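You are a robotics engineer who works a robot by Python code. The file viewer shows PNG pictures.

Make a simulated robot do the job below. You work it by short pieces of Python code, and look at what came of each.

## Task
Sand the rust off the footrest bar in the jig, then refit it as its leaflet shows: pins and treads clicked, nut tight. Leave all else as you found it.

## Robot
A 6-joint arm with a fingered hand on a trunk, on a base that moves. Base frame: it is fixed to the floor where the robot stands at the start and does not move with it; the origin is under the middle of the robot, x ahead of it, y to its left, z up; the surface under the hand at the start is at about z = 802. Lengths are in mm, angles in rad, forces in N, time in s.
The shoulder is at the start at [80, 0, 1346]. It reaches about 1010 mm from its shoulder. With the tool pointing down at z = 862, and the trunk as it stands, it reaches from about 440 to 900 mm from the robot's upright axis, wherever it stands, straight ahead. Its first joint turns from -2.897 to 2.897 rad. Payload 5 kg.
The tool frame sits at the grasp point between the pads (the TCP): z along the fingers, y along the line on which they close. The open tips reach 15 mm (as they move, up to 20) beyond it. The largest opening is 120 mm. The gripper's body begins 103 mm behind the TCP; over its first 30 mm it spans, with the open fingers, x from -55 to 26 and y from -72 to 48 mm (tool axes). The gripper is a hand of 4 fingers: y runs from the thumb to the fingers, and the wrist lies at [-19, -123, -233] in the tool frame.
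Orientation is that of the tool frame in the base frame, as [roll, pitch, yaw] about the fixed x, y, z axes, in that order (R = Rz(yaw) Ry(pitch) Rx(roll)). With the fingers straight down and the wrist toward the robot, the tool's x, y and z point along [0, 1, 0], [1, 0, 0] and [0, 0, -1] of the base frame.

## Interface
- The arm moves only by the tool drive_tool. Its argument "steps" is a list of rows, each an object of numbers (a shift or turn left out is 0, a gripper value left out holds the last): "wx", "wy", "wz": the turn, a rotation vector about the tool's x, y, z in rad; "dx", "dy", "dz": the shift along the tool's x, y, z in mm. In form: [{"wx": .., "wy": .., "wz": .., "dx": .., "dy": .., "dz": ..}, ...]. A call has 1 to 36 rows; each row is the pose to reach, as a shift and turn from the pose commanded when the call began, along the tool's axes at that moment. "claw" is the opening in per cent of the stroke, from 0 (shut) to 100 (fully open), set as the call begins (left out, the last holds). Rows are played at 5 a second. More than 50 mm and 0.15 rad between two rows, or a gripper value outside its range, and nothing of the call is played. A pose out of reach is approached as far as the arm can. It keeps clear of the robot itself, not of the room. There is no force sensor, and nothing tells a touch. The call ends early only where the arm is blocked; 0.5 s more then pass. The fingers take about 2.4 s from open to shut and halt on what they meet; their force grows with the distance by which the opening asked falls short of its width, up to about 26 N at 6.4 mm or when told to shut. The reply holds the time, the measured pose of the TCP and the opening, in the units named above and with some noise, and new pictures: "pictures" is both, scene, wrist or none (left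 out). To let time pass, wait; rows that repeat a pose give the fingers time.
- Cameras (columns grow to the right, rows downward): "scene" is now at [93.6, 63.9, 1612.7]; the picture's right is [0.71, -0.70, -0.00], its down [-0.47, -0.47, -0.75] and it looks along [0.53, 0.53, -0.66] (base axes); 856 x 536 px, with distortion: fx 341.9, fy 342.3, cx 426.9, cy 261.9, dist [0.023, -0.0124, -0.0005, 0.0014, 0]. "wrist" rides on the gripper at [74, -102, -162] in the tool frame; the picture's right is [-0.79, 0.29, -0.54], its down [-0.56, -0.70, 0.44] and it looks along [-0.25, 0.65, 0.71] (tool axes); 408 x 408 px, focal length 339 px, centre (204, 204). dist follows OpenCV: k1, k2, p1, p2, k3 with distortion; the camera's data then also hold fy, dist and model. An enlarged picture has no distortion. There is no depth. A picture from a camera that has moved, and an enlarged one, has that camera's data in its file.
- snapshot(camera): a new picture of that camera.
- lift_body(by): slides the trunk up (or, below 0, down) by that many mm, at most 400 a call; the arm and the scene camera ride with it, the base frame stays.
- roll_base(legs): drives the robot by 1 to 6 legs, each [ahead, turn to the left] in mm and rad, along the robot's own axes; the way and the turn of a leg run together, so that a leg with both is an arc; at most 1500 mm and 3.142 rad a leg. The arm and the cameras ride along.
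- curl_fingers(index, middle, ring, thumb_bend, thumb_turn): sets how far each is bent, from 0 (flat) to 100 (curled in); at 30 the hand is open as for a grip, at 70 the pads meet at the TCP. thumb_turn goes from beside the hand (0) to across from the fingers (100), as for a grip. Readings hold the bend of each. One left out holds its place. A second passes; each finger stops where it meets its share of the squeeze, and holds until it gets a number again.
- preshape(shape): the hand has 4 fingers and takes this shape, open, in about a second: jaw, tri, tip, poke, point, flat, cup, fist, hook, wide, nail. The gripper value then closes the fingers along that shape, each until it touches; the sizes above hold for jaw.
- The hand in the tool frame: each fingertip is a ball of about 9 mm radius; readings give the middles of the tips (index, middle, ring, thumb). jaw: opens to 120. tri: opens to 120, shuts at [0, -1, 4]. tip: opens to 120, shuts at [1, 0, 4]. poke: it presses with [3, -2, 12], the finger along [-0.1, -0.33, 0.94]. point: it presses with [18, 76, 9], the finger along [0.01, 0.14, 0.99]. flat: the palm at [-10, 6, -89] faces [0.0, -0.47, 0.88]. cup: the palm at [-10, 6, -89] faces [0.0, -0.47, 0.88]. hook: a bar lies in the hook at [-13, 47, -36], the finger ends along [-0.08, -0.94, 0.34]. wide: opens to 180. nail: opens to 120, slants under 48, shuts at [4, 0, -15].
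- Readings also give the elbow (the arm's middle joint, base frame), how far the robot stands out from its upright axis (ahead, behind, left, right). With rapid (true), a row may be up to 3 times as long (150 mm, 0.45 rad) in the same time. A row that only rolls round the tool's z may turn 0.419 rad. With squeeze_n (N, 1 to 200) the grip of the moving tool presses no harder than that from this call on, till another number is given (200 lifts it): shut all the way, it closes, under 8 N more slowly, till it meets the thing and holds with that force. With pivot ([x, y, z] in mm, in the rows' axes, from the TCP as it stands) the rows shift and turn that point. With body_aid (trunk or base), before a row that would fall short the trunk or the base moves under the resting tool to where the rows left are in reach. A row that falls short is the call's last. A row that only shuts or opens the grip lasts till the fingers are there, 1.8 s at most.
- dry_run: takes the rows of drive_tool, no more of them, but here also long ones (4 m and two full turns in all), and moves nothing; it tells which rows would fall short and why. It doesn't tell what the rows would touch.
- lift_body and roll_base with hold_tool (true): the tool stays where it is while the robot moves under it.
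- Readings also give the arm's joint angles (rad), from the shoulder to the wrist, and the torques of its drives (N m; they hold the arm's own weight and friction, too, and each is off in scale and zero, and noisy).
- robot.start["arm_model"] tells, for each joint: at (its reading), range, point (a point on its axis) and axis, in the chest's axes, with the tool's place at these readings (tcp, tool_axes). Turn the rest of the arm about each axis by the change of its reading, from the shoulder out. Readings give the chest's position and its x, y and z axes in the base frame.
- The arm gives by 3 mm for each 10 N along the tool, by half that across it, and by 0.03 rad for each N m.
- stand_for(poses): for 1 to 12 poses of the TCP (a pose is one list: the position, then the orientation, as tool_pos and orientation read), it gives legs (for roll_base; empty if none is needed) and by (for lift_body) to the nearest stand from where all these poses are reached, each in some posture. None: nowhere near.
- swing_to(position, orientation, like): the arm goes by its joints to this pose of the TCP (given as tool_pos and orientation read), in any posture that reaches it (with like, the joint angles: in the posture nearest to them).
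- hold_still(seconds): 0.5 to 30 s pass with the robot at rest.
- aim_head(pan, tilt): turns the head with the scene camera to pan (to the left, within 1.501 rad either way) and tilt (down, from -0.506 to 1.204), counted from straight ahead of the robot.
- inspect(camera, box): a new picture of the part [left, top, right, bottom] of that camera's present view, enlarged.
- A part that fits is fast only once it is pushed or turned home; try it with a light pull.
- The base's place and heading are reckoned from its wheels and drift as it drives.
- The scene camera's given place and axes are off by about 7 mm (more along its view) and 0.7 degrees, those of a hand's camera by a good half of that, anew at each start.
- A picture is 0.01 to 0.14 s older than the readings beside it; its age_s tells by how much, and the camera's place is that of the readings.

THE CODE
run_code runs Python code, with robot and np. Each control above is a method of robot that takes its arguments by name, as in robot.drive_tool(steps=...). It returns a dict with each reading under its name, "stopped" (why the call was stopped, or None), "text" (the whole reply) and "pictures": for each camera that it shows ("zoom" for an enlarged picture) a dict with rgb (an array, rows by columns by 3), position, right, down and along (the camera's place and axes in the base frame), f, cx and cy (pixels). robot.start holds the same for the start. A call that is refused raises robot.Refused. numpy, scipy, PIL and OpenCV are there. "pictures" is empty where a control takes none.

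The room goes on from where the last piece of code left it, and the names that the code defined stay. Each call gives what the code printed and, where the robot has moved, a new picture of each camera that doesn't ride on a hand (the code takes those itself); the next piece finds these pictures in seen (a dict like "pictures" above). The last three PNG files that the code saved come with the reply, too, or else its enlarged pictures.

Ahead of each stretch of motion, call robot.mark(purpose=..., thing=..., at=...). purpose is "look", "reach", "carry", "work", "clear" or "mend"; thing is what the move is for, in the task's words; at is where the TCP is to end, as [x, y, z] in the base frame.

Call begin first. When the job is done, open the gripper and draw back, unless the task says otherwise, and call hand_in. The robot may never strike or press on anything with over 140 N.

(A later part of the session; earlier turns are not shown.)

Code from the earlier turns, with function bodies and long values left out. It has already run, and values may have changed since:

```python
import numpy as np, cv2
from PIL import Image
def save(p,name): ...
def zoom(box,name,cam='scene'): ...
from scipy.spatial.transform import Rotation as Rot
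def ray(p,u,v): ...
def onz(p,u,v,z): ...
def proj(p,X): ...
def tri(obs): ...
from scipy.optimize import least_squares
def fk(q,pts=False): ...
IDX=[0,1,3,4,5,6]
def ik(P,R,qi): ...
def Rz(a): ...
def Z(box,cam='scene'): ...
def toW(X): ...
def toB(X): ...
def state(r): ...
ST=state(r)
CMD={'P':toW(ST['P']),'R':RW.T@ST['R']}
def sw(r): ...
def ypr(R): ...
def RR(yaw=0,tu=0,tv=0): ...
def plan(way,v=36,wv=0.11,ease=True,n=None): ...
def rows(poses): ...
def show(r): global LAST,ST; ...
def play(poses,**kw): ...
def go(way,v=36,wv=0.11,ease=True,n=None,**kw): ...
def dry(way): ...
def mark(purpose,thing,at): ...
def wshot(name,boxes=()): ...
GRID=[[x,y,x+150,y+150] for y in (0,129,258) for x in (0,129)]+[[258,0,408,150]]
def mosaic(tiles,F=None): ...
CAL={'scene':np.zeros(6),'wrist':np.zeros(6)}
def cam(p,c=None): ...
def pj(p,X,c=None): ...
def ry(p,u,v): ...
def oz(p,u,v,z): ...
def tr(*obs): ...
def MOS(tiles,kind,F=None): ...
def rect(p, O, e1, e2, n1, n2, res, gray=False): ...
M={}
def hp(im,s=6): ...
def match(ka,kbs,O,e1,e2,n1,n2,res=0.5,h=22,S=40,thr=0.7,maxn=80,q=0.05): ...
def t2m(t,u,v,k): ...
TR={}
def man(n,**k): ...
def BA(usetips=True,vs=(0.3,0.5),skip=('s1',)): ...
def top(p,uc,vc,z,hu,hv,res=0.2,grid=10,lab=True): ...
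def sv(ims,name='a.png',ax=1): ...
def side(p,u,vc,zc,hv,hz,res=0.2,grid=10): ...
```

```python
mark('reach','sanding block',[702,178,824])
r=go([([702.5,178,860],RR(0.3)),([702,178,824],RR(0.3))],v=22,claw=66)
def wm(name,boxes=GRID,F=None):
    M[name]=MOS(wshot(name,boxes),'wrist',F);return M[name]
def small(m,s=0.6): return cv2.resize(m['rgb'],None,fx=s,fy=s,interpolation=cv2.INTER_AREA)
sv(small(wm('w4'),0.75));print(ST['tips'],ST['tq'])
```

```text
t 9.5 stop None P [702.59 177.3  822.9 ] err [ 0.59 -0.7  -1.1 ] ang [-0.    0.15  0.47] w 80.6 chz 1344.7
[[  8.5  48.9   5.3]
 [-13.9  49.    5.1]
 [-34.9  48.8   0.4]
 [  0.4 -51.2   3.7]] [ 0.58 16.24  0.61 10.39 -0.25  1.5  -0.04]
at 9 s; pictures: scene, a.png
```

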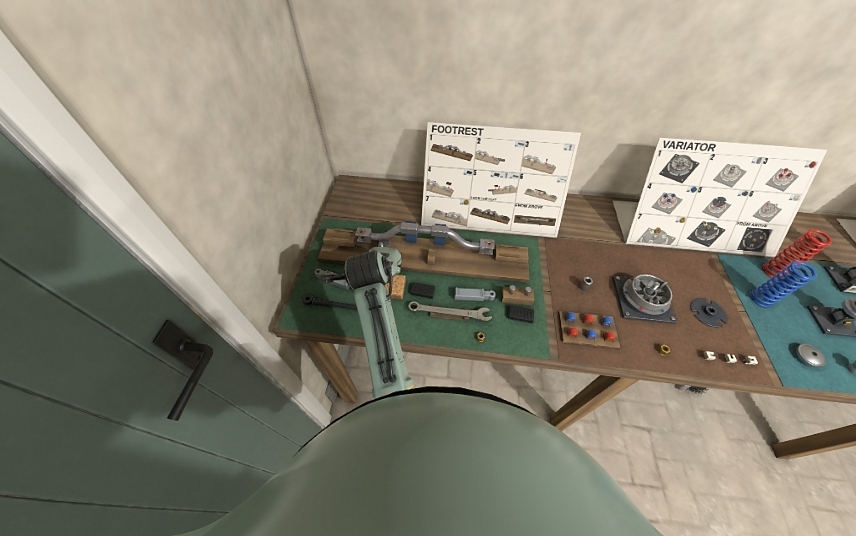

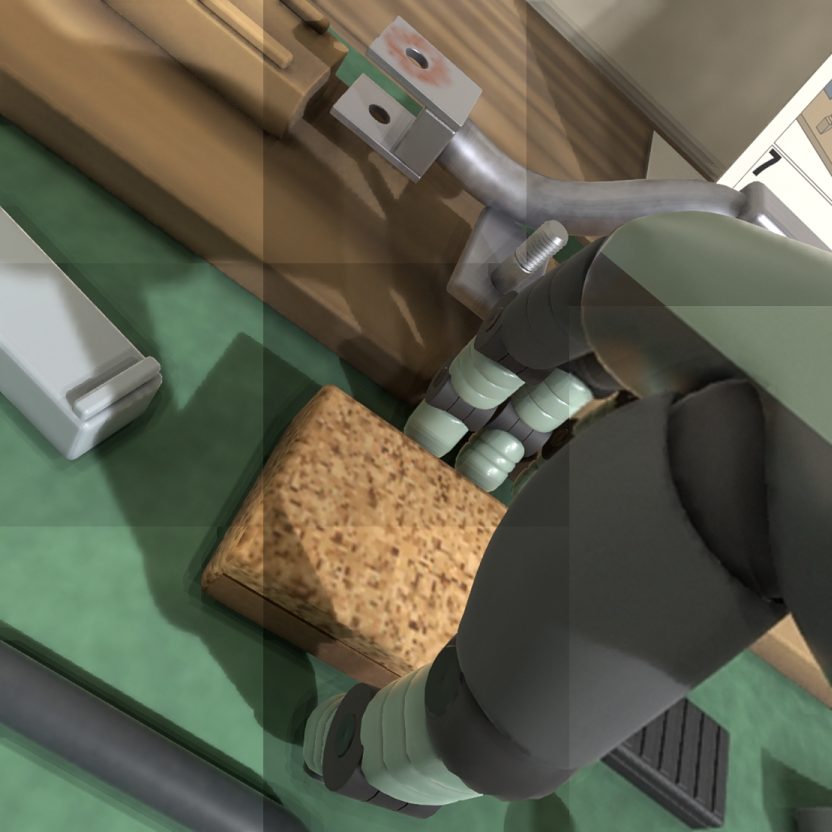

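```python
for n in [n for n in TR if n[0]=='C']: del TR[n]
mC=match('w3',['s2','w4'],[740,235,831.7],[0,-1,0],[-1,0,0],300,240,res=0.3,h=14,S=14,thr=0.6,maxn=60)
cnt=0
for i,(o,s) in enumerate(mC):
    X=oz(M['w3'],*o['w3'],831.7)
    if 680<X[0]<728 and 165<X[1]<222 and 'w4' in o: TR['C%d'%i]=(o,1.0);cnt+=1
print(cnt,np.median([s['w4'] for o,s in mC if 'w4' in s],0))
def add(n,k,uv): TR[n][0][k]=np.array(uv,float)
for n,uv in dict(holeL=(417,57.5),clL_fl=(400,16),clL_fr=(482,91),clL_nl=(368,47),stud=(555,233)).items(): add(n,'w4',(np.array(uv)+.5)/.75-.5)
del TR['clL_nr']
x,PTS,SD,VD=BA(True)
CAL['scene']=x[:6].copy();CAL['wrist']=x[6:12].copy()
def rep():
  for n in PTS:
    if n[0] not in 'LC': print(n,PTS[n],SD[n],tr(*[(M[k],*uv) for k,uv in TR[n][0].items()])[1])
rep();print(np.mean([PTS[n] for n in PTS if n[0]=='C'],0));print(VD)
mark('reach','sanding block',[702,178,824])
r=go([(CMD['P'],None)],claw=0);print(ST['tips'],ST['tq'],r['bend'])
sv(small(wm('w5'),0.6))
```

```text
30 [0.3 0.3]
rms 0.2884864914041934 
scene [-0.35  1.83 -3.85 -2.76  3.95 -5.39] [2.37 2.79 3.13 3.03 2.4  1.68] 
wrist [-0.22  0.19  1.81 -1.96 -1.45  1.75] [0.75 0.82 3.27 2.82 2.39 1.35]
holeL [844.08 261.5  868.11] [2.47 1.23 2.51] [0.15, 0.11, 0.23]
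clL_fl [858.28 275.07 868.42] [2.52 1.25 2.53] [0.56, 0.12, 0.67]
clL_fr [860.37 236.6  867.05] [2.46 1.24 2.5 ] [0.26, 0.2, 0.43]
clL_nl [827.49 275.19 867.69] [2.63 1.24 2.57] [0.91, 0.53, 0.41]
stud [802.62 193.97 874.74] [2.33 1.22 2.45] [0.51, 0.23, 0.39]
crL_fl [862.6  373.3  844.73] [4.33 2.23 4.22] [0.0, 0.0]
crL_nl [820.14 373.18 845.15] [5.79 3.32 6.24] [0.29, 0.29]
mat_fl [941.89 419.58 803.43] [4.72 2.54 4.36] [0.07, 0.07]
holeR [ 844.6  -102.59  868.53] [2.99 1.35 3.19] [0.17, 0.29, 0.45]
crR_fr [ 862.15 -214.24  847.91] [5.71 2.09 6.09] [0.3, 0.36, 0.45]
pin1 [ 713.2  -165.49  857.14] [2.98 1.4  4.23] [0.42, 0.24, 0.19]
pin2 [ 713.95 -205.78  856.52] [3.54 1.77 5.38] [0.42, 0.34, 0.28]
eyeB [ 710.07 -118.63  823.9 ] [2.57 1.32 3.41] [0.32, 0.71, 0.66]
t17 [646.17 -61.78 820.56] [2.28 1.34 2.92] [0.32, 0.32]
blue1 [859.82 105.95 823.92] [15.3   2.96 17.56] [0.01, 0.01]
blue2 [865.32  21.68 817.45] [5.7  1.37 6.5 ] [0.28, 0.28]
treadA_nr [686.53  38.2  816.27] [2.53 1.28 3.74] [1.48, 1.48]
treadA_fr [717.01  35.29 821.08] [2.88 1.27 4.32] [0.8, 0.8]
bush [ 775.88 -371.21  836.13] [2.47 1.82 2.64] [0.11, 0.11]
[703.66 189.35 831.5 ]
{'s2': array([ 0.06, -0.02,  0.03,  0.06,  0.1 , -0.1 ]), 's3': array([-0.07,  0.03, -0.03, -0.07, -0.08,  0.08]), 'w1': array([-0.02, -0.09, -0.1 ,  0.12, -0.03,  0.24]), 'w2': array([ 0.11,  0.13,  0.17, -0.12,  0.02, -0.29]), 'w3': array([-0.01,  0.11, -0.  , -0.13,  0.06,  0.2 ]), 'w4': array([-0.08, -0.16, -0.06,  0.11, -0.06, -0.13])}
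t 11.2 stop None P [702.59 177.3  822.9 ] err [ 0.59 -0.7  -1.1 ] ang [0.11 0.03 0.47] w 52.4 chz 1344.7
[[  8.1  35.2   5.3]
 [-14.1  35.7   4.5]
 [-36.8  33.9  -0.1]
 [  1.3 -39.9   4.6]] [ 0.26 16.27  0.63 10.63 -0.38  1.48  0.01] [53.0, 53.0, 53.0, 53.0, 100.0]
at 11 s; pictures: scene, a.png
```

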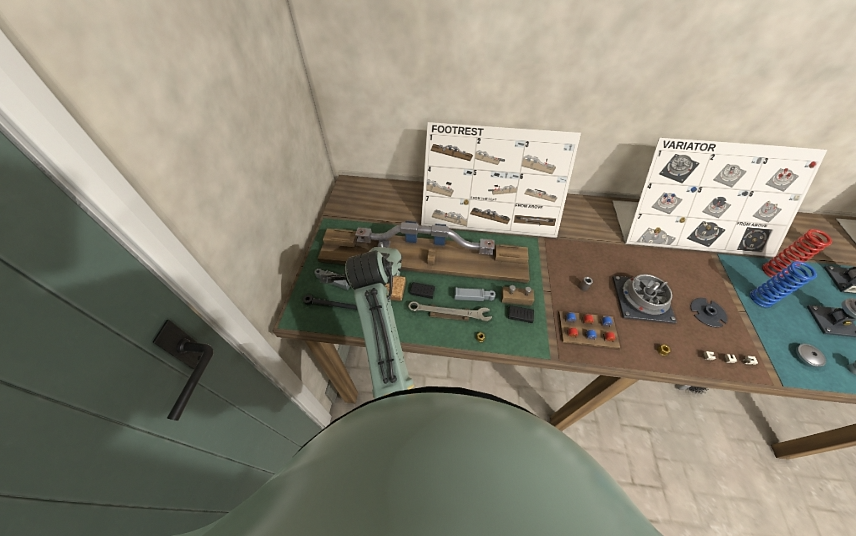

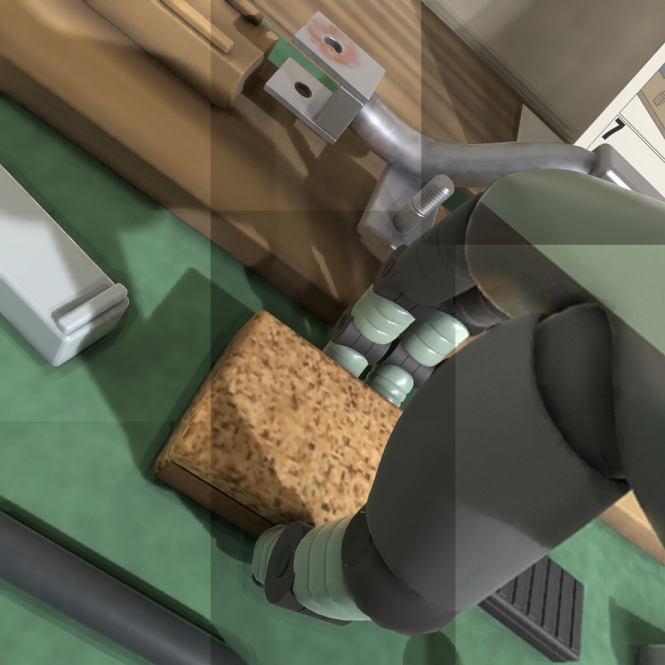

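```python
PICK_BLOCK=dict(P=ST['P'].copy(),R=ST['R'].copy(),cmd=CMD['P'].copy())
mark('carry','sanding block',[845,270,897])
r=go([([703,180,865],None),([745,215,915],None),([830,262,912],None),([845,270,897],None)],v=34)
print(ST['tips'],ST['tq'])
sv(small(wm('w6'),0.6))
def asref(k,ref):
    m=dict(M[k]);m.update({a:M[ref][a] for a in ('position','right','down','along')});M['tmp']=m;return 'tmp'
def blockpose(k):
    mm=match('w4',[asref(k,'w4')],[740,235,831.5],[0,-1,0],[-1,0,0],300,280,res=0.25,h=14,S=24,thr=0.6,maxn=120)
    X=[];uv=[]
    for o,s in mm:
        p=oz(M['w4'],*o['w4'],831.5)
        if 678<p[0]<728 and 178<p[1]<222: X.append(p);uv.append(o['tmp'])
    X=np.array(X);uv=np.array(uv);c=np.array([702.5,173,803.5])
    f=lambda x:(pj(M['tmp'],Rot.from_rotvec(np.radians(x[3:])).apply(X-c)+c+x[:3])-uv).ravel()
    s=least_squares(f,np.zeros(6),loss='soft_l1');print(len(X),'block shift',s.x[:3],'turn deg',s.x[3:],'med',np.median(abs(s.fun)));return s.x
blockpose('w5');blockpose('w6')
```

```text
t 13.7 stop None P [846.9  270.62 897.6 ] err [1.9  0.62 0.6 ] ang [0.   0.21 0.47] w 51.6 chz 1344.7
[[  7.6  34.1   4.9]
 [-14.1  35.7   4.5]
 [-36.8  33.9  -0.1]
 [  0.1 -40.    4.2]] [-0.03 26.62  0.67 10.65 -0.54  1.47  0.05]
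38 block shift [-3.54  0.89  0.89] turn deg [-0.08  0.08 -1.58] med 0.08539286961985226
38 block shift [-3.89  0.3   0.6 ] turn deg [ 0.06  0.03 -0.7 ] med 0.06364810725790448
at 14 s; pictures: scene, a.png
```

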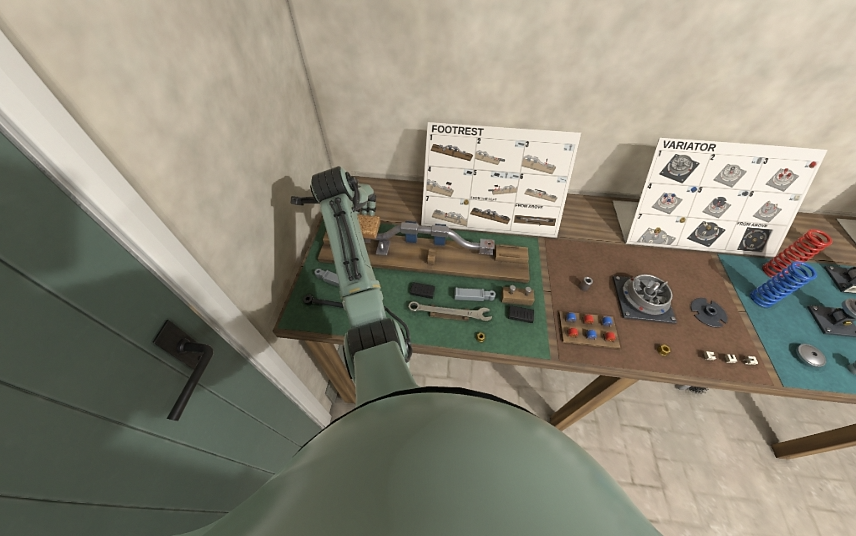

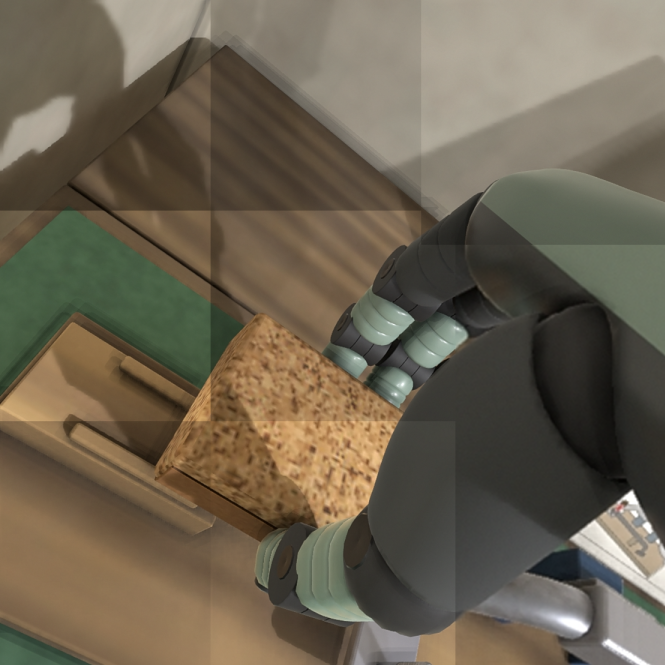

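```python
def jac(q):
    T,o=fk(q,True);J=np.zeros((6,7))
    for i in IDX:
        d=np.zeros(7);d[i]=1e-5;T2=fk(q+d)
        J[:3,i]=(T2[:3,3]-T[:3,3])/1e-5/1000;J[3:,i]=Rot.from_matrix(T2[:3,:3]@T[:3,:3].T).as_rotvec()/1e-5
    return J
def force(s,s0):
    J=jac(s['q'])[:3][:,IDX];d=(s['tq']-s0['tq'])[IDX];w=1/np.array([1,1.5,1,.4,.3,.2])
    return np.linalg.lstsq(J.T*w[:,None],d*w,rcond=None)[0]
FREE=ST
mark('work','sand the rust off the left clevis',[846,269,884])
r=go([([845.6,268.5,883.5],RR(0.3,0,-0.15))],v=6)
print(ST['tips'],ST['tq'],force(ST,FREE),ST['q'])
wm('w7');blockpose('w7')
```

```text
t 14.6 stop None P [846.47 268.26 887.5 ] err [ 0.87 -0.24  4.  ] ang [-0.06 -0.09  0.53] w 51.6 chz 1345.2
[[  7.6  34.1   4.9]
 [-14.1  35.7   4.5]
 [-36.8  33.9  -0.1]
 [  0.1 -40.    4.2]] [ 1.63 23.55  0.89  8.35 -0.54  0.78 -0.05] [ 0.31 -1.52 -4.68] [-0.45  0.61  0.    1.32 -0.27 -1.34  0.42]
38 block shift [-3.94  0.3   0.8 ] turn deg [-0.08  0.1  -0.72] med 0.06206291572425471
at 15 s; pictures: scene, 093_zoom.png, 094_zoom.png, 095_zoom.png
```

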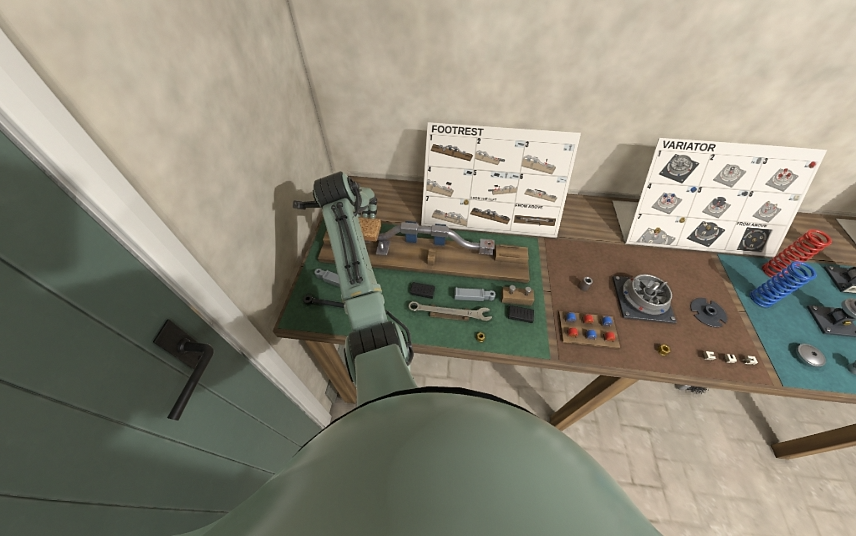

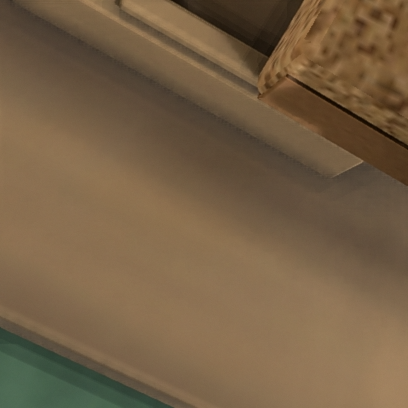

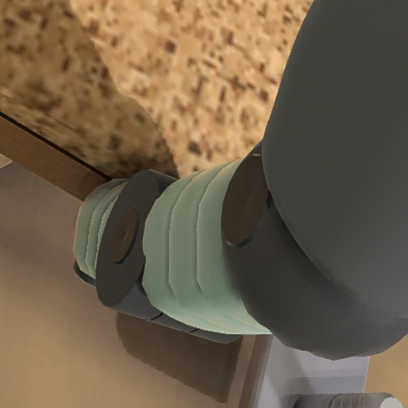

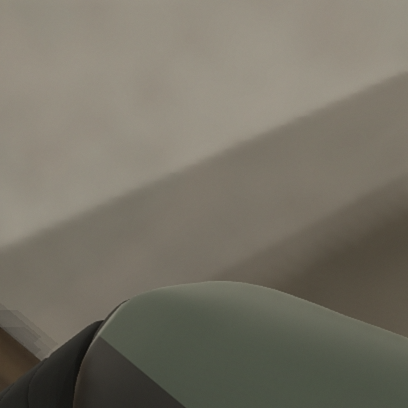

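```python
def strokes(c,R,au=14,av=4,per=6,n=36):
    out=[]
    for i in range(1,n+1):
        a=2*np.pi*i/per
        out.append((np.array(c,float)+[au*np.sin(a)/np.sin(np.pi/3),av*(1-np.cos(a)),0],R))
    return out
r=play(strokes([845.6,268.5,883.8],CMD['R']))
print(ST['tips'],ST['tq'],force(ST,FREE))
sv(small(wm('w8'),0.5));blockpose('w8')
```

```text
t 22.2 stop None P [846.1  269.55 887.  ] err [0.5  1.05 3.2 ] ang [-0.06 -0.02  0.53] w 51.3 chz 1345.1
[[  7.   34.3   4.3]
 [-14.5  34.    4. ]
 [-34.7  33.9   0.7]
 [  0.2 -40.9   2.9]] [ 0.6  22.32  0.58  8.05 -0.47  1.08  0.03] [ 1.95  0.05 -6.75]
38 block shift [-4.42 -0.26  1.35] turn deg [-0.15  0.06 -0.72] med 0.06810870638605593
at 22 s; pictures: scene, a.png
```

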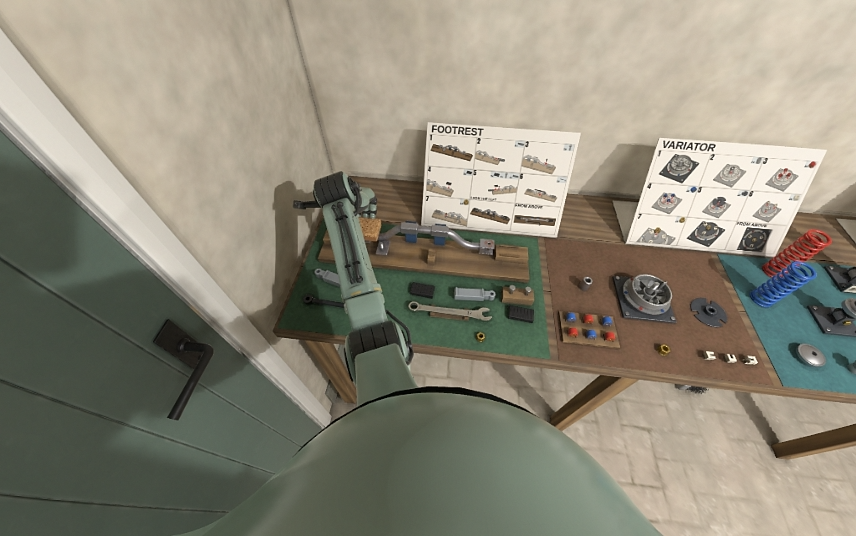

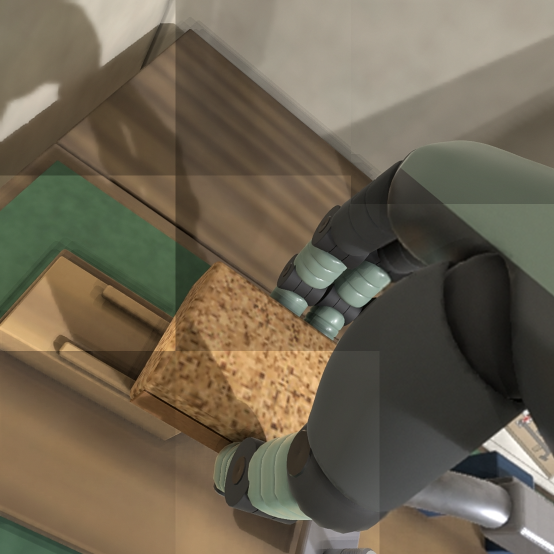

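```python
r=play(strokes([846,268.5,883.3],CMD['R']))
mark('carry','sanding block',[838,205,945])
r=go([([845,266,905],None),([838,205,945],None)],v=30)
wm('w9',[[0,150,150,300],[40,190,140,290]])
sv([top(M['w3'],844,255,868.2,22,28,0.12),top(M['w9'],844,255,868.2,22,28,0.12)])
```

```text
t 29.8 stop None P [844.83 268.15 885.9 ] err [-1.17 -0.35  2.6 ] ang [-0.06 -0.02  0.53] w 50.7 chz 1345.1
t 31.4 stop None P [838.31 204.8  945.  ] err [ 0.31 -0.2   0.  ] ang [ 0.06 -0.02  0.53] w 50.8 chz 1346.3
at 31 s; pictures: scene, a.png
```

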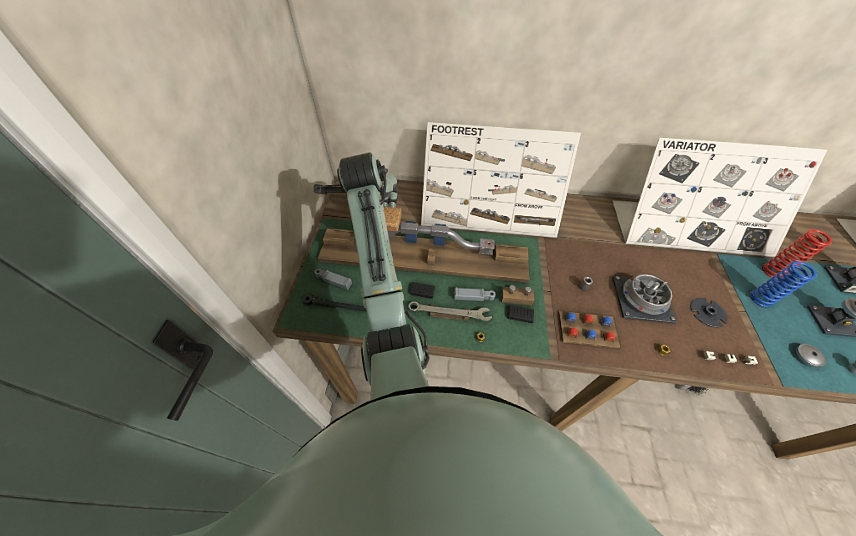

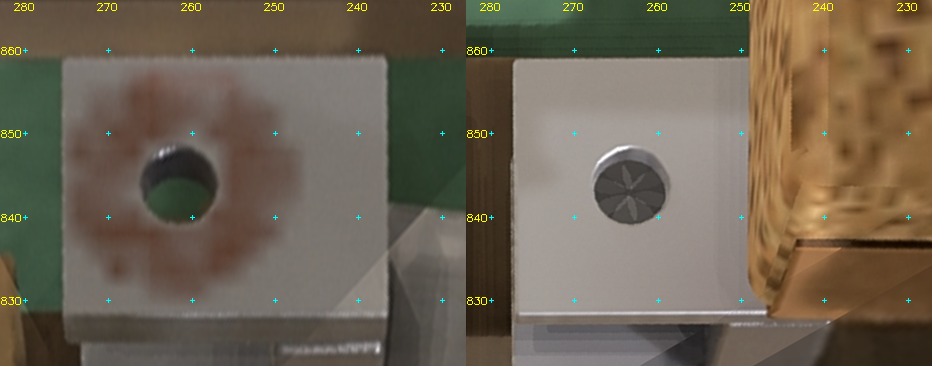

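```python
u,v=pj(M['w9'],[844,262,868]);m=M['w9'];u=(u-m['cx'])/m['f']*338.9+204;v=(v-m['cy'])/m['f']*338.9+204;print(u,v)
zs=[Z([u-34,v-34,u+34,v+34],'wrist') for i in range(3)]
a=np.mean([z['rgb'].astype(float) for z in zs],0)
red=cv2.GaussianBlur(a[...,0]-a[...,2],(0,0),2)
sv([a.astype(np.uint8),np.repeat(np.clip((red-np.median(red[150:250,150:250]))*12+128,0,255).astype(np.uint8)[...,None],3,2)])
print([z['position'] for z in zs])
```

```text
87.37144912912674 263.7749222768465
[array([ 678.2,  406.2, 1106.6]), array([ 678.2,  406.2, 1106.6]), array([ 678.2,  406.2, 1106.6])]
at 31 s; pictures: a.png
```

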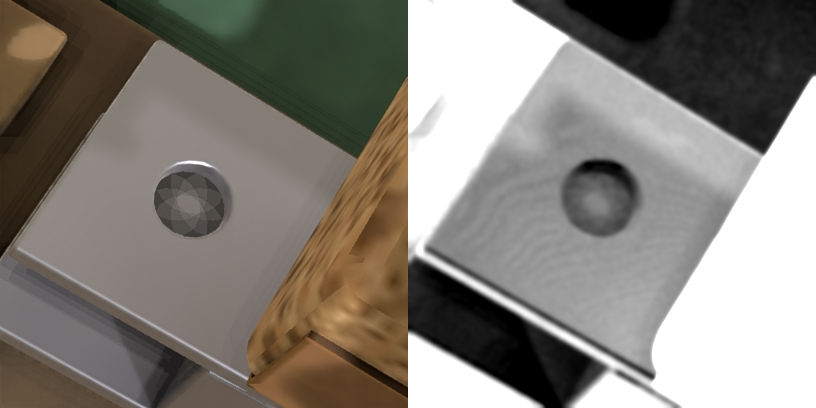

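```python
mark('carry','sanding block',[848,-102,893])
r=go([([840,100,952],None),([845,-30,948],None),([847.5,-98,915],None),([848,-102,893],None)],v=40)
print(ST['tips'],ST['tq'])
wm('w10');blockpose('w10')
def sm(name,boxes):
    M[name]=MOS([Z(b) for b in boxes],'scene');return M[name]
sm('s4',[[300,205,442,294],[270,265,412,354]])
sv([top(M['s2'],844,255,868.2,22,28,0.12),top(M['s4'],844,255,868.2,22,28,0.12)])
```

```text
t 34.3 stop None P [ 848.69 -101.78  892.5 ] err [ 0.69  0.22 -0.5 ] ang [-0.06 -0.02  0.53] w 50.8 chz 1346.3
[[  7.   34.3   4.3]
 [-13.6  33.7   5.2]
 [-35.6  33.9  -0.4]
 [  0.4 -41.5   3.8]] [-0.07 23.99  0.76 10.27  0.29  1.51  0.04]
38 block shift [-4.17  0.18  0.98] turn deg [-0.32  0.08 -1.09] med 0.07488426921619862
at 34 s; pictures: scene, a.png
```

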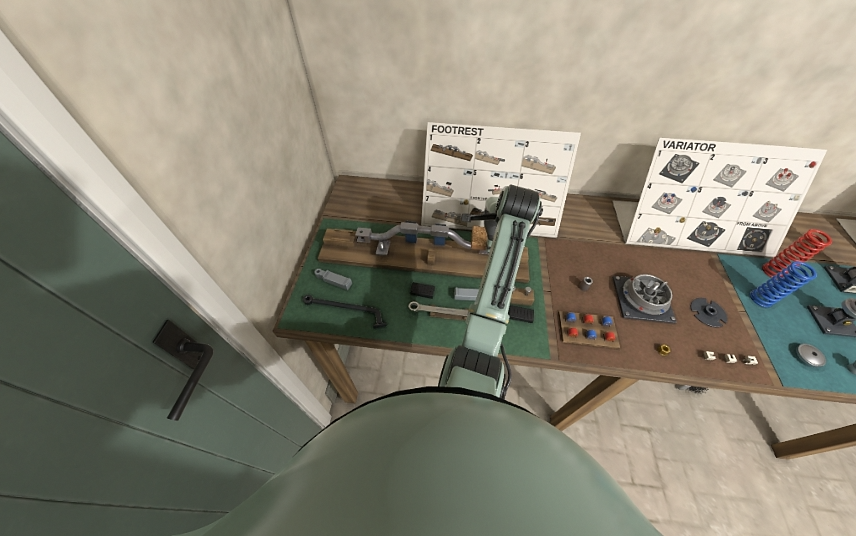

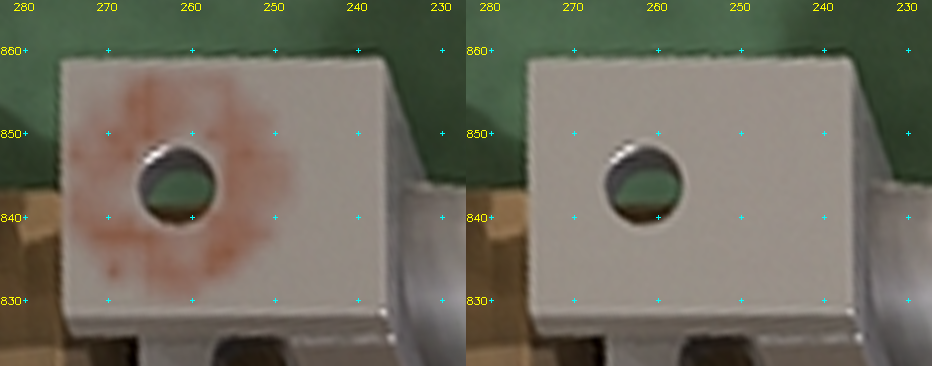

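```python
FREE=ST
mark('work','sand the rust off the right clevis',[848,-99,884])
R0=RR(0.3,0.1,-0.1)
pp=plan([([848,-99,883.3],R0)],n=2)+strokes([848,-99,883.3],R0,av=-3,n=30)
r=play(pp);print(force(ST,FREE))
r=play(strokes([848,-99,883.0],R0,av=-3));print(force(ST,FREE))
wm('w11');blockpose('w11');sv(small(M['w11'],0.4))
```

```text
t 41.1 stop None P [849.36 -99.16 886.3 ] err [ 1.36 -0.16  3.  ] ang [-0.11 -0.09  0.53] w 51.0 chz 1346.5
[ 1.4   0.45 -6.62]
t 48.7 stop None P [848.84 -99.26 885.8 ] err [ 0.84 -0.26  2.8 ] ang [-0.23 -0.03  0.36] w 51.9 chz 1346.5
[ 1.94  0.41 -6.82]
38 block shift [-4.42  0.38  2.34] turn deg [ 0.06  0.06 -1.3 ] med 0.07668755886368217
at 49 s; pictures: scene, a.png
```

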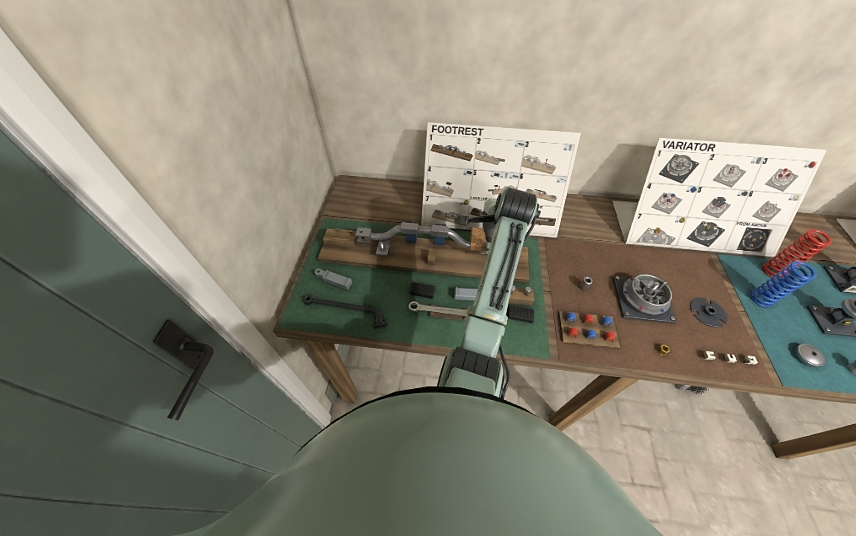

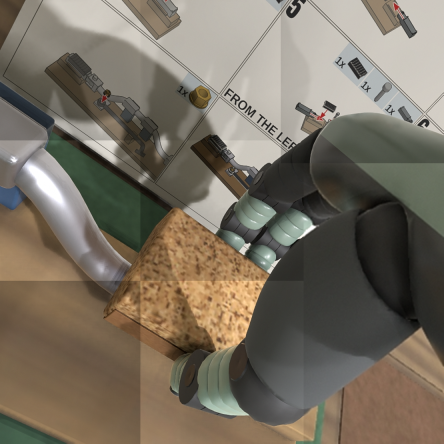

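```python
mark('carry','sanding block',[706.5,177,832])
r=go([([843,-97,908],None),([770,-10,925],RR(1.0)),([712,160,885],RR(1.5)),([706.5,177,832],RR(1.5))],v=40)
sm('s5',[[410,205,552,294],[420,265,562,354]])
sv([top(M['s2'],844.6,-97,868.4,22,28,0.12),top(M['s5'],844.6,-97,868.4,22,28,0.12)])
sv(M['s5']['rgb'][:420],'b.png')
wm('w12');blockpose('w12')
```

```text
t 51.9 stop None P [707.38 177.35 831.9 ] err [ 0.88  0.35 -0.1 ] ang [-0.    0.03  1.79] w 51.8 chz 1345.3
38 block shift [-4.24  0.47  1.99] turn deg [ 0.34  0.02 -1.61] med 0.08925776255881601
at 52 s; pictures: scene, a.png, b.png
```

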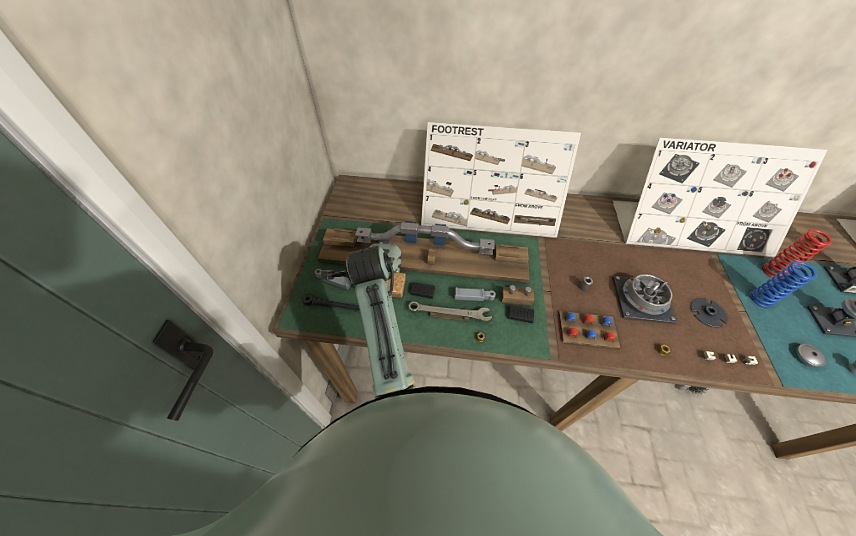

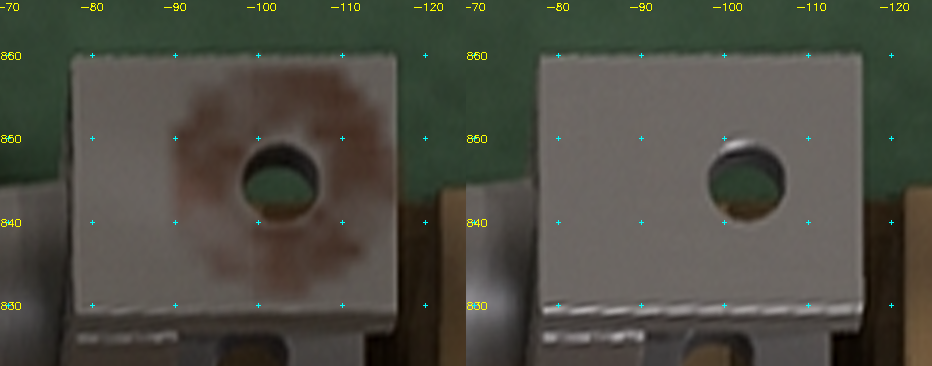

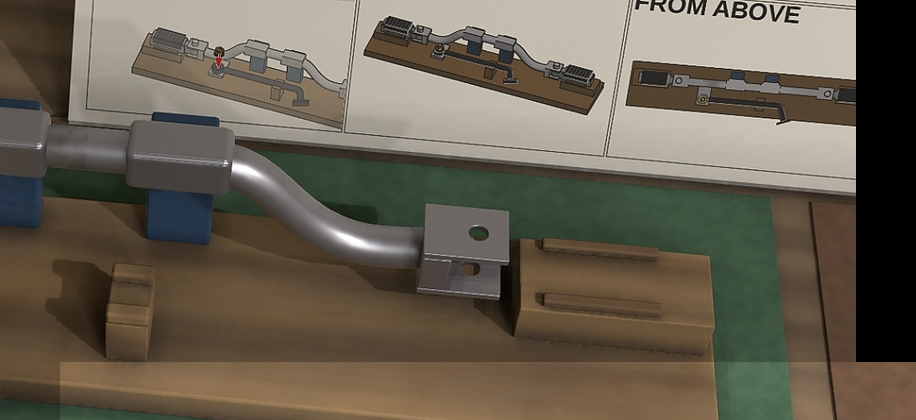

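```python
mark('carry','sanding block',[706.3,177,820.5])
r=go([([706.2,176.8,820.3],RR(1.6))],v=6)
mark('clear','sanding block',[706.3,177,820.5])
r=go([(CMD['P']+[-2,0,0.5],None)],claw=64,n=3)
print(ST['tips'])
sv(M['s4']['rgb'][:,200:1100],'a.png')
sv([top(M['s4'],705,310,823.5,35,70,0.15),top(M['w4'],705,290,823.5,35,40,0.15)],'b.png')
```

```text
t 53.0 stop None P [707.55 176.61 820.5 ] err [ 1.35 -0.19  0.2 ] ang [0.11 0.03 1.79] w 51.8 chz 1345.3
t 54.9 stop None P [705.98 176.89 821.3 ] err [1.78 0.09 0.5 ] ang [ 0.11 -0.09  1.79] w 76.6 chz 1345.3
[[  8.1  47.4   4.9]
 [-14.6  48.1   4.1]
 [-35.3  47.8  -0.3]
 [  0.2 -49.5   2.3]]
at 55 s; pictures: scene, a.png, b.png
```

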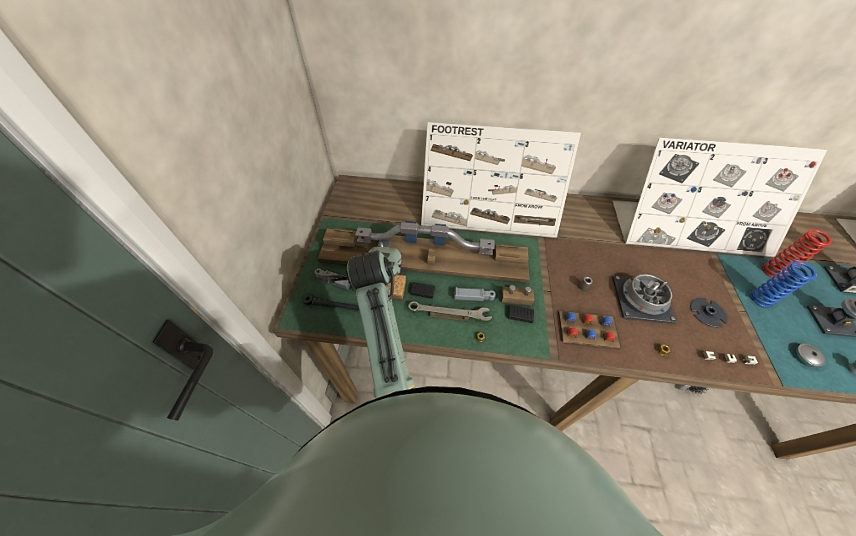

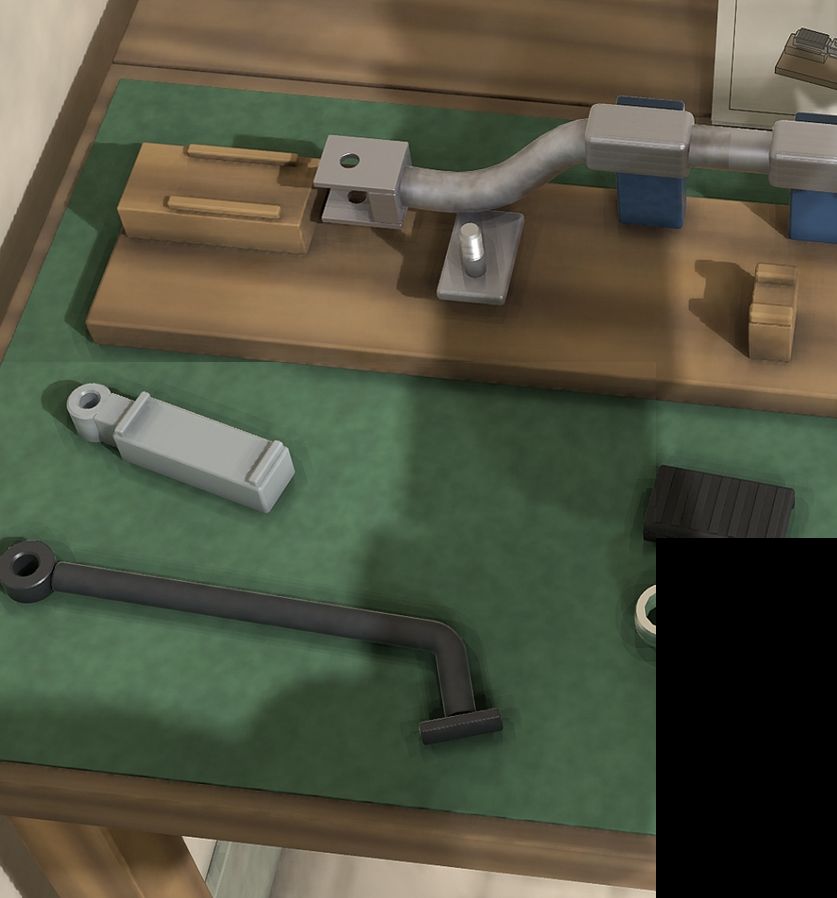

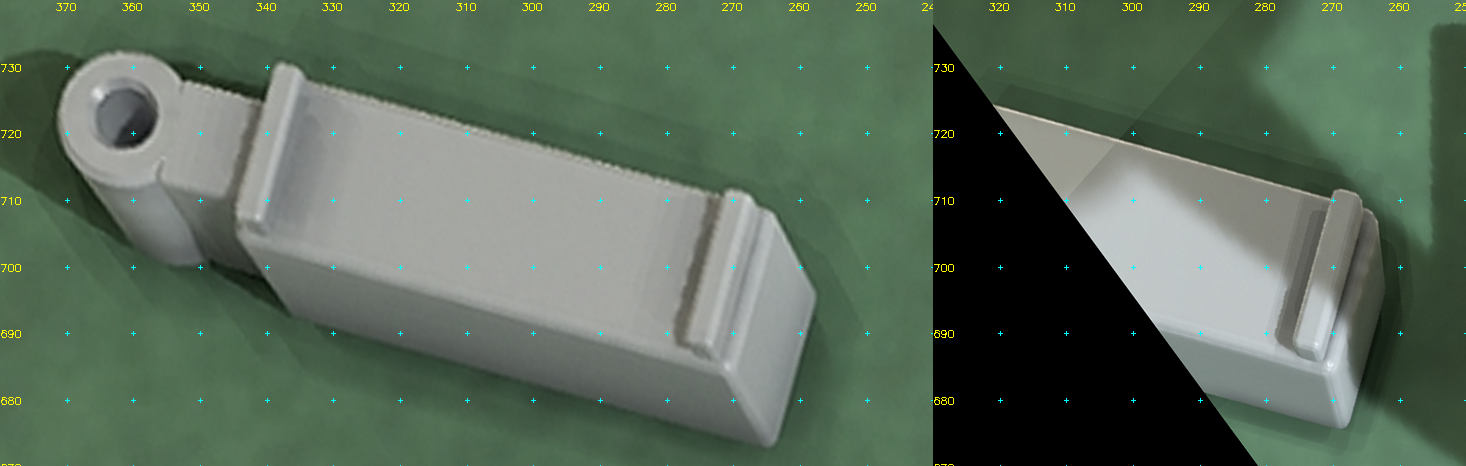

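```python
sm('s6',[[280,100,422,189]])
sv([M['s6']['rgb'][:,:500],M['w6']['rgb'][:540,:600]])
```

```text
at 55 s; pictures: a.png
```

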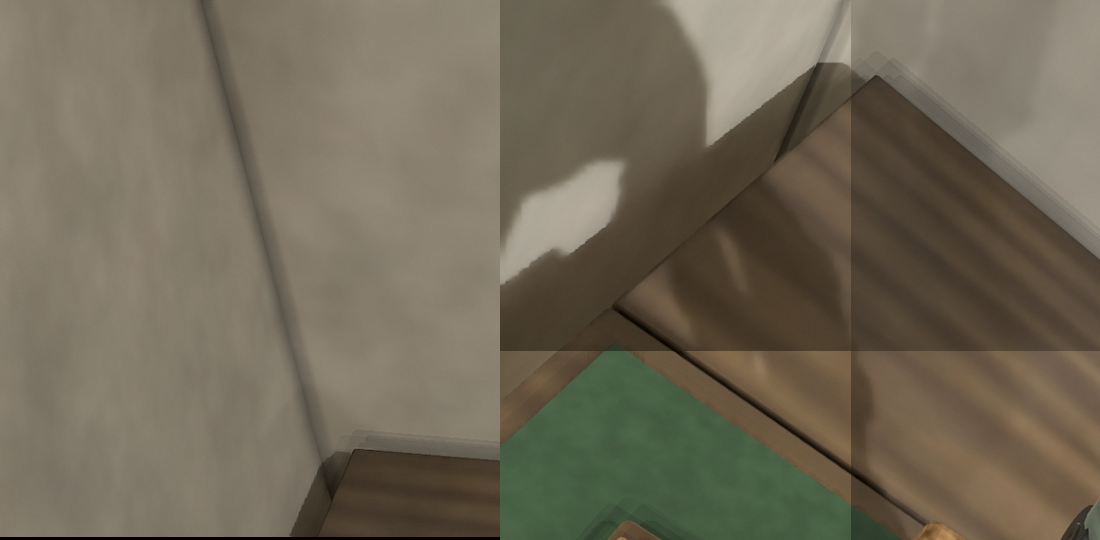

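```python
def x2(a,b):
    (o1,d1),(o2,d2)=ry(*a),ry(*b)
    t=np.linalg.solve(np.c_[d1[:2],-d2[:2]],(o2-o1)[:2]);return o1[:2]+t[0]*d1[:2]
print(x2((M['s6'],204,10),(M['w6'],340,12)),x2((M['s6'],322,460),(M['w6'],281,150)))
print('table corner',tr((M['s6'],354,449),(M['w6'],377,75)))
sv([top(M['s5'],845,-165,844.5,35,60,0.17),top(M['w1'],845,-165,844.5,35,60,0.17)],'a.png')
sv([top(M['s4'],845,325,844.5,35,60,0.17),top(M['w3'],845,325,844.5,35,60,0.17)],'b.png')
```

```text
[1173.67  458.56] [1171.54  457.59]
table corner (array([1153.41,  427.35,  807.48]), [0.25, 0.25])
at 55 s; pictures: a.png, b.png
```

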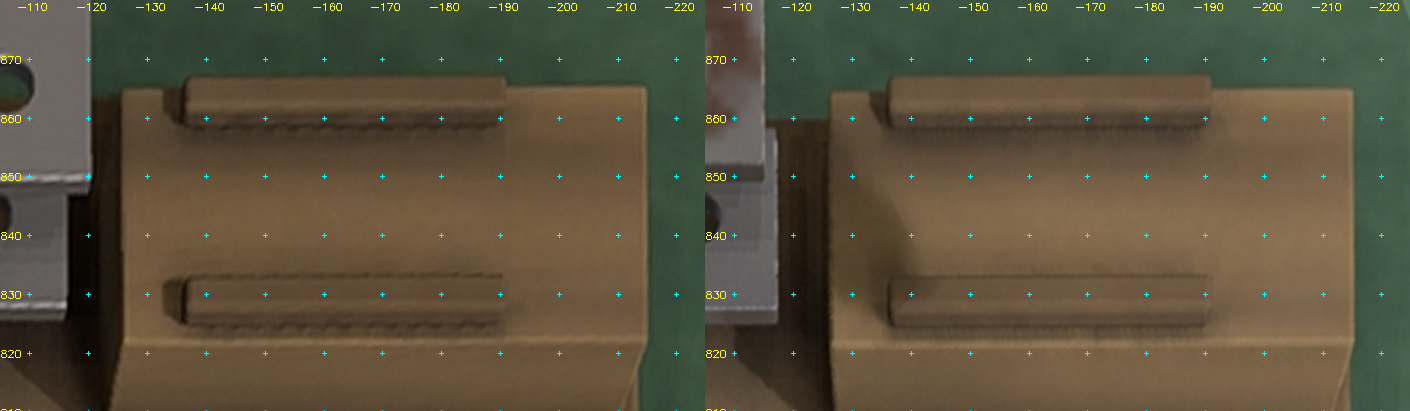

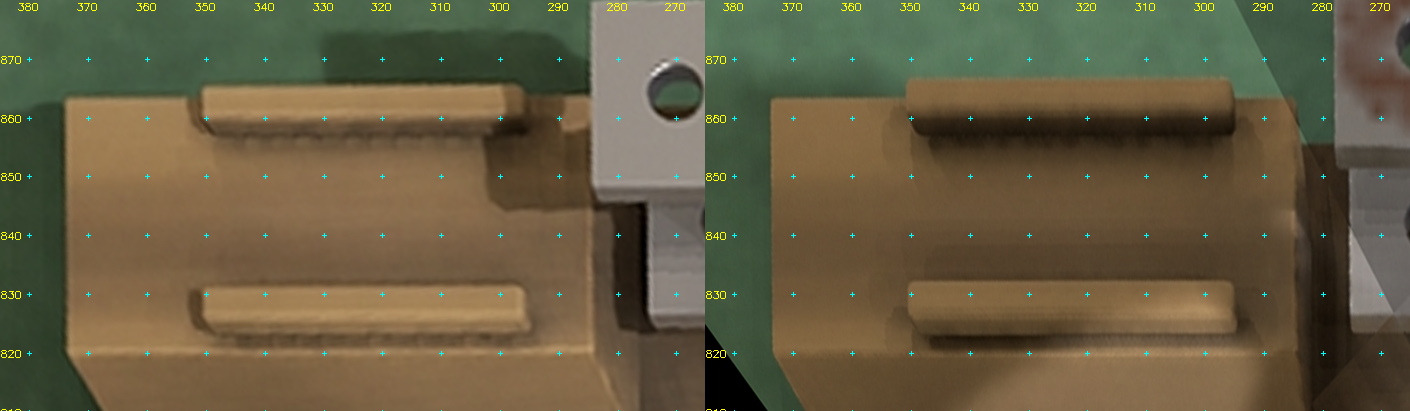

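```python
mark('reach','first peg',[707,306,868])
r=go([([705,182,858],RR(0)),([706,250,874],RR(-10)),([707,306,868],RR(-15.5))],v=34)
r=robot.preshape(shape='tri');show(r);print(ST['tips'],r['bend'])
sv(small(wm('w13'),0.6))
sv([top(M['s4'],708,315,823.7,30,62,0.17),top(M['w13'],708,315,823.7,30,62,0.17)],'b.png')
```

```text
t 57.1 stop None P [709.62 305.58 868.7 ] err [ 2.62 -0.42  0.7 ] ang [ -0.11   0.03 -15.52] w 76.6 chz 1345.3
t 58.0 stop None P [709.5 305.5 868.5] err [ 2.5 -0.5  0.5] ang [ -0.11  -0.09 -15.52] w 112.9 chz 1345.3
[[ 11.2  67.9   4. ]
 [-11.9  68.6   4.7]
 [-32.9  -8.8 -60. ]
 [  0.  -69.1   2. ]] [31.0, 30.0, 92.0, 34.0, 98.0]
at 59 s; pictures: scene, a.png, b.png
```

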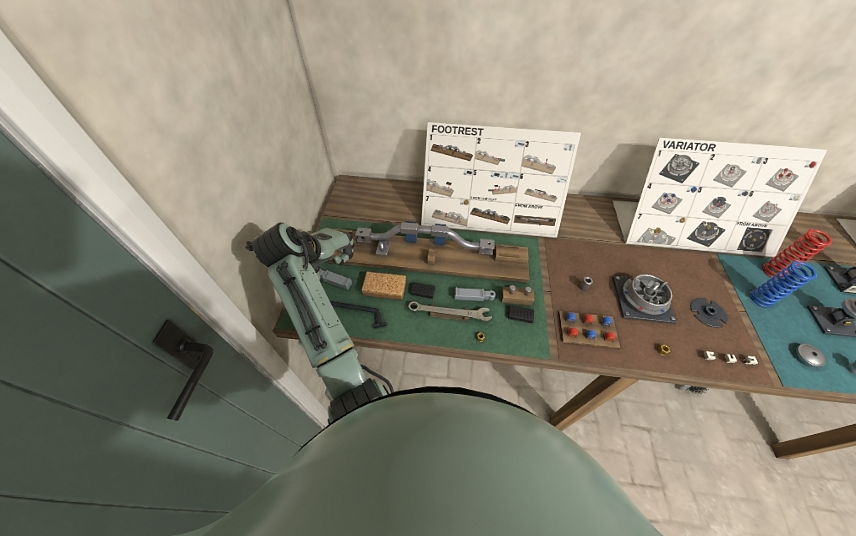

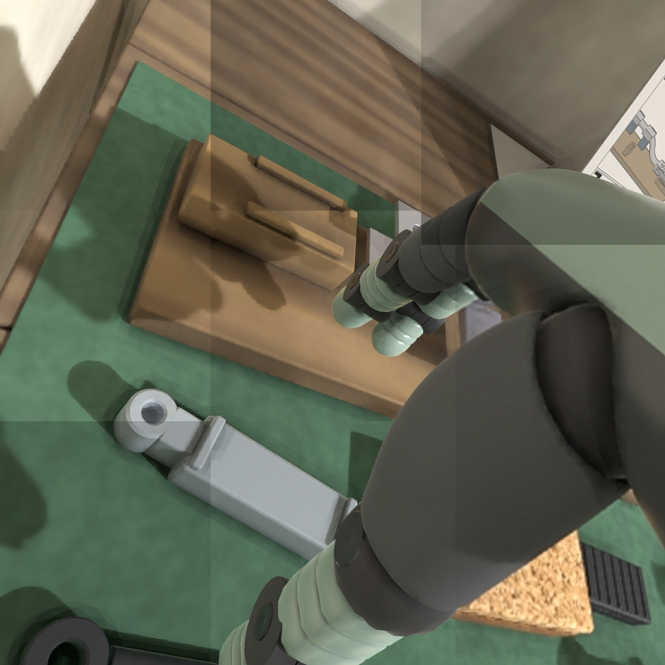

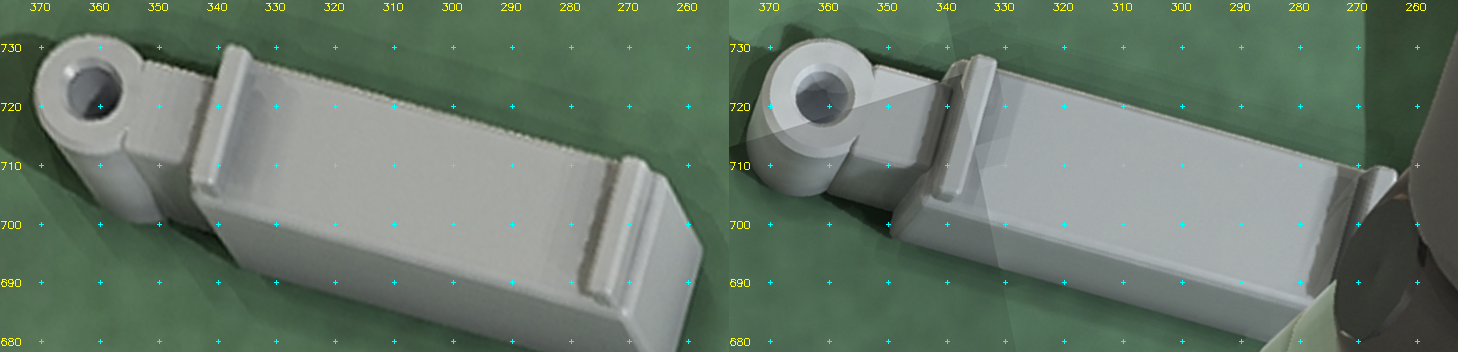

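```python
def sync(): CMD['P']=ST['P'].copy()
sync()
tgt=np.array([706.8,307.6,823.3])+RR(-15.5)@[0,1.5,0]
mark('reach','first peg',tgt)
r=go([(tgt+[0,0,20],RR(-15.5)),(tgt,RR(-15.5))],claw=36,n=8)
print(ST['tips'])
GR2=[[x,y,x+130,y+130] for y in (150,270) for x in (40,160)]
wm('w14',GR2)
r=go([(CMD['P'],None)],claw=0);print(ST['tips'],r['bend'])
wm('w15',GR2)
sv([small(M['w14'],0.7),small(M['w15'],0.7)])
```

```text
t 60.8 stop None P [706.54 308.78 823.5 ] err [-1.71  1.58  0.2 ] ang [ -0.11   0.03 -15.52] w 43.0 chz 1345.3
[[ 11.4  30.3   5.1]
 [-11.1  31.    4.9]
 [-34.   -9.7 -65.5]
 [ -0.5 -32.1   3.9]]
t 62.5 stop None P [706.55 308.88 823.4 ] err [-1.69  1.68  0.1 ] ang [  0.    -0.09 -15.4 ] w 21.9 chz 1345.3
[[ 10.6  20.4   4.3]
 [-11.9  19.2   3.9]
 [-33.3  -8.1 -71.4]
 [  0.  -19.6   2.7]] [63.0, 63.0, 98.0, 63.0, 100.0]
at 63 s; pictures: scene, a.png
```

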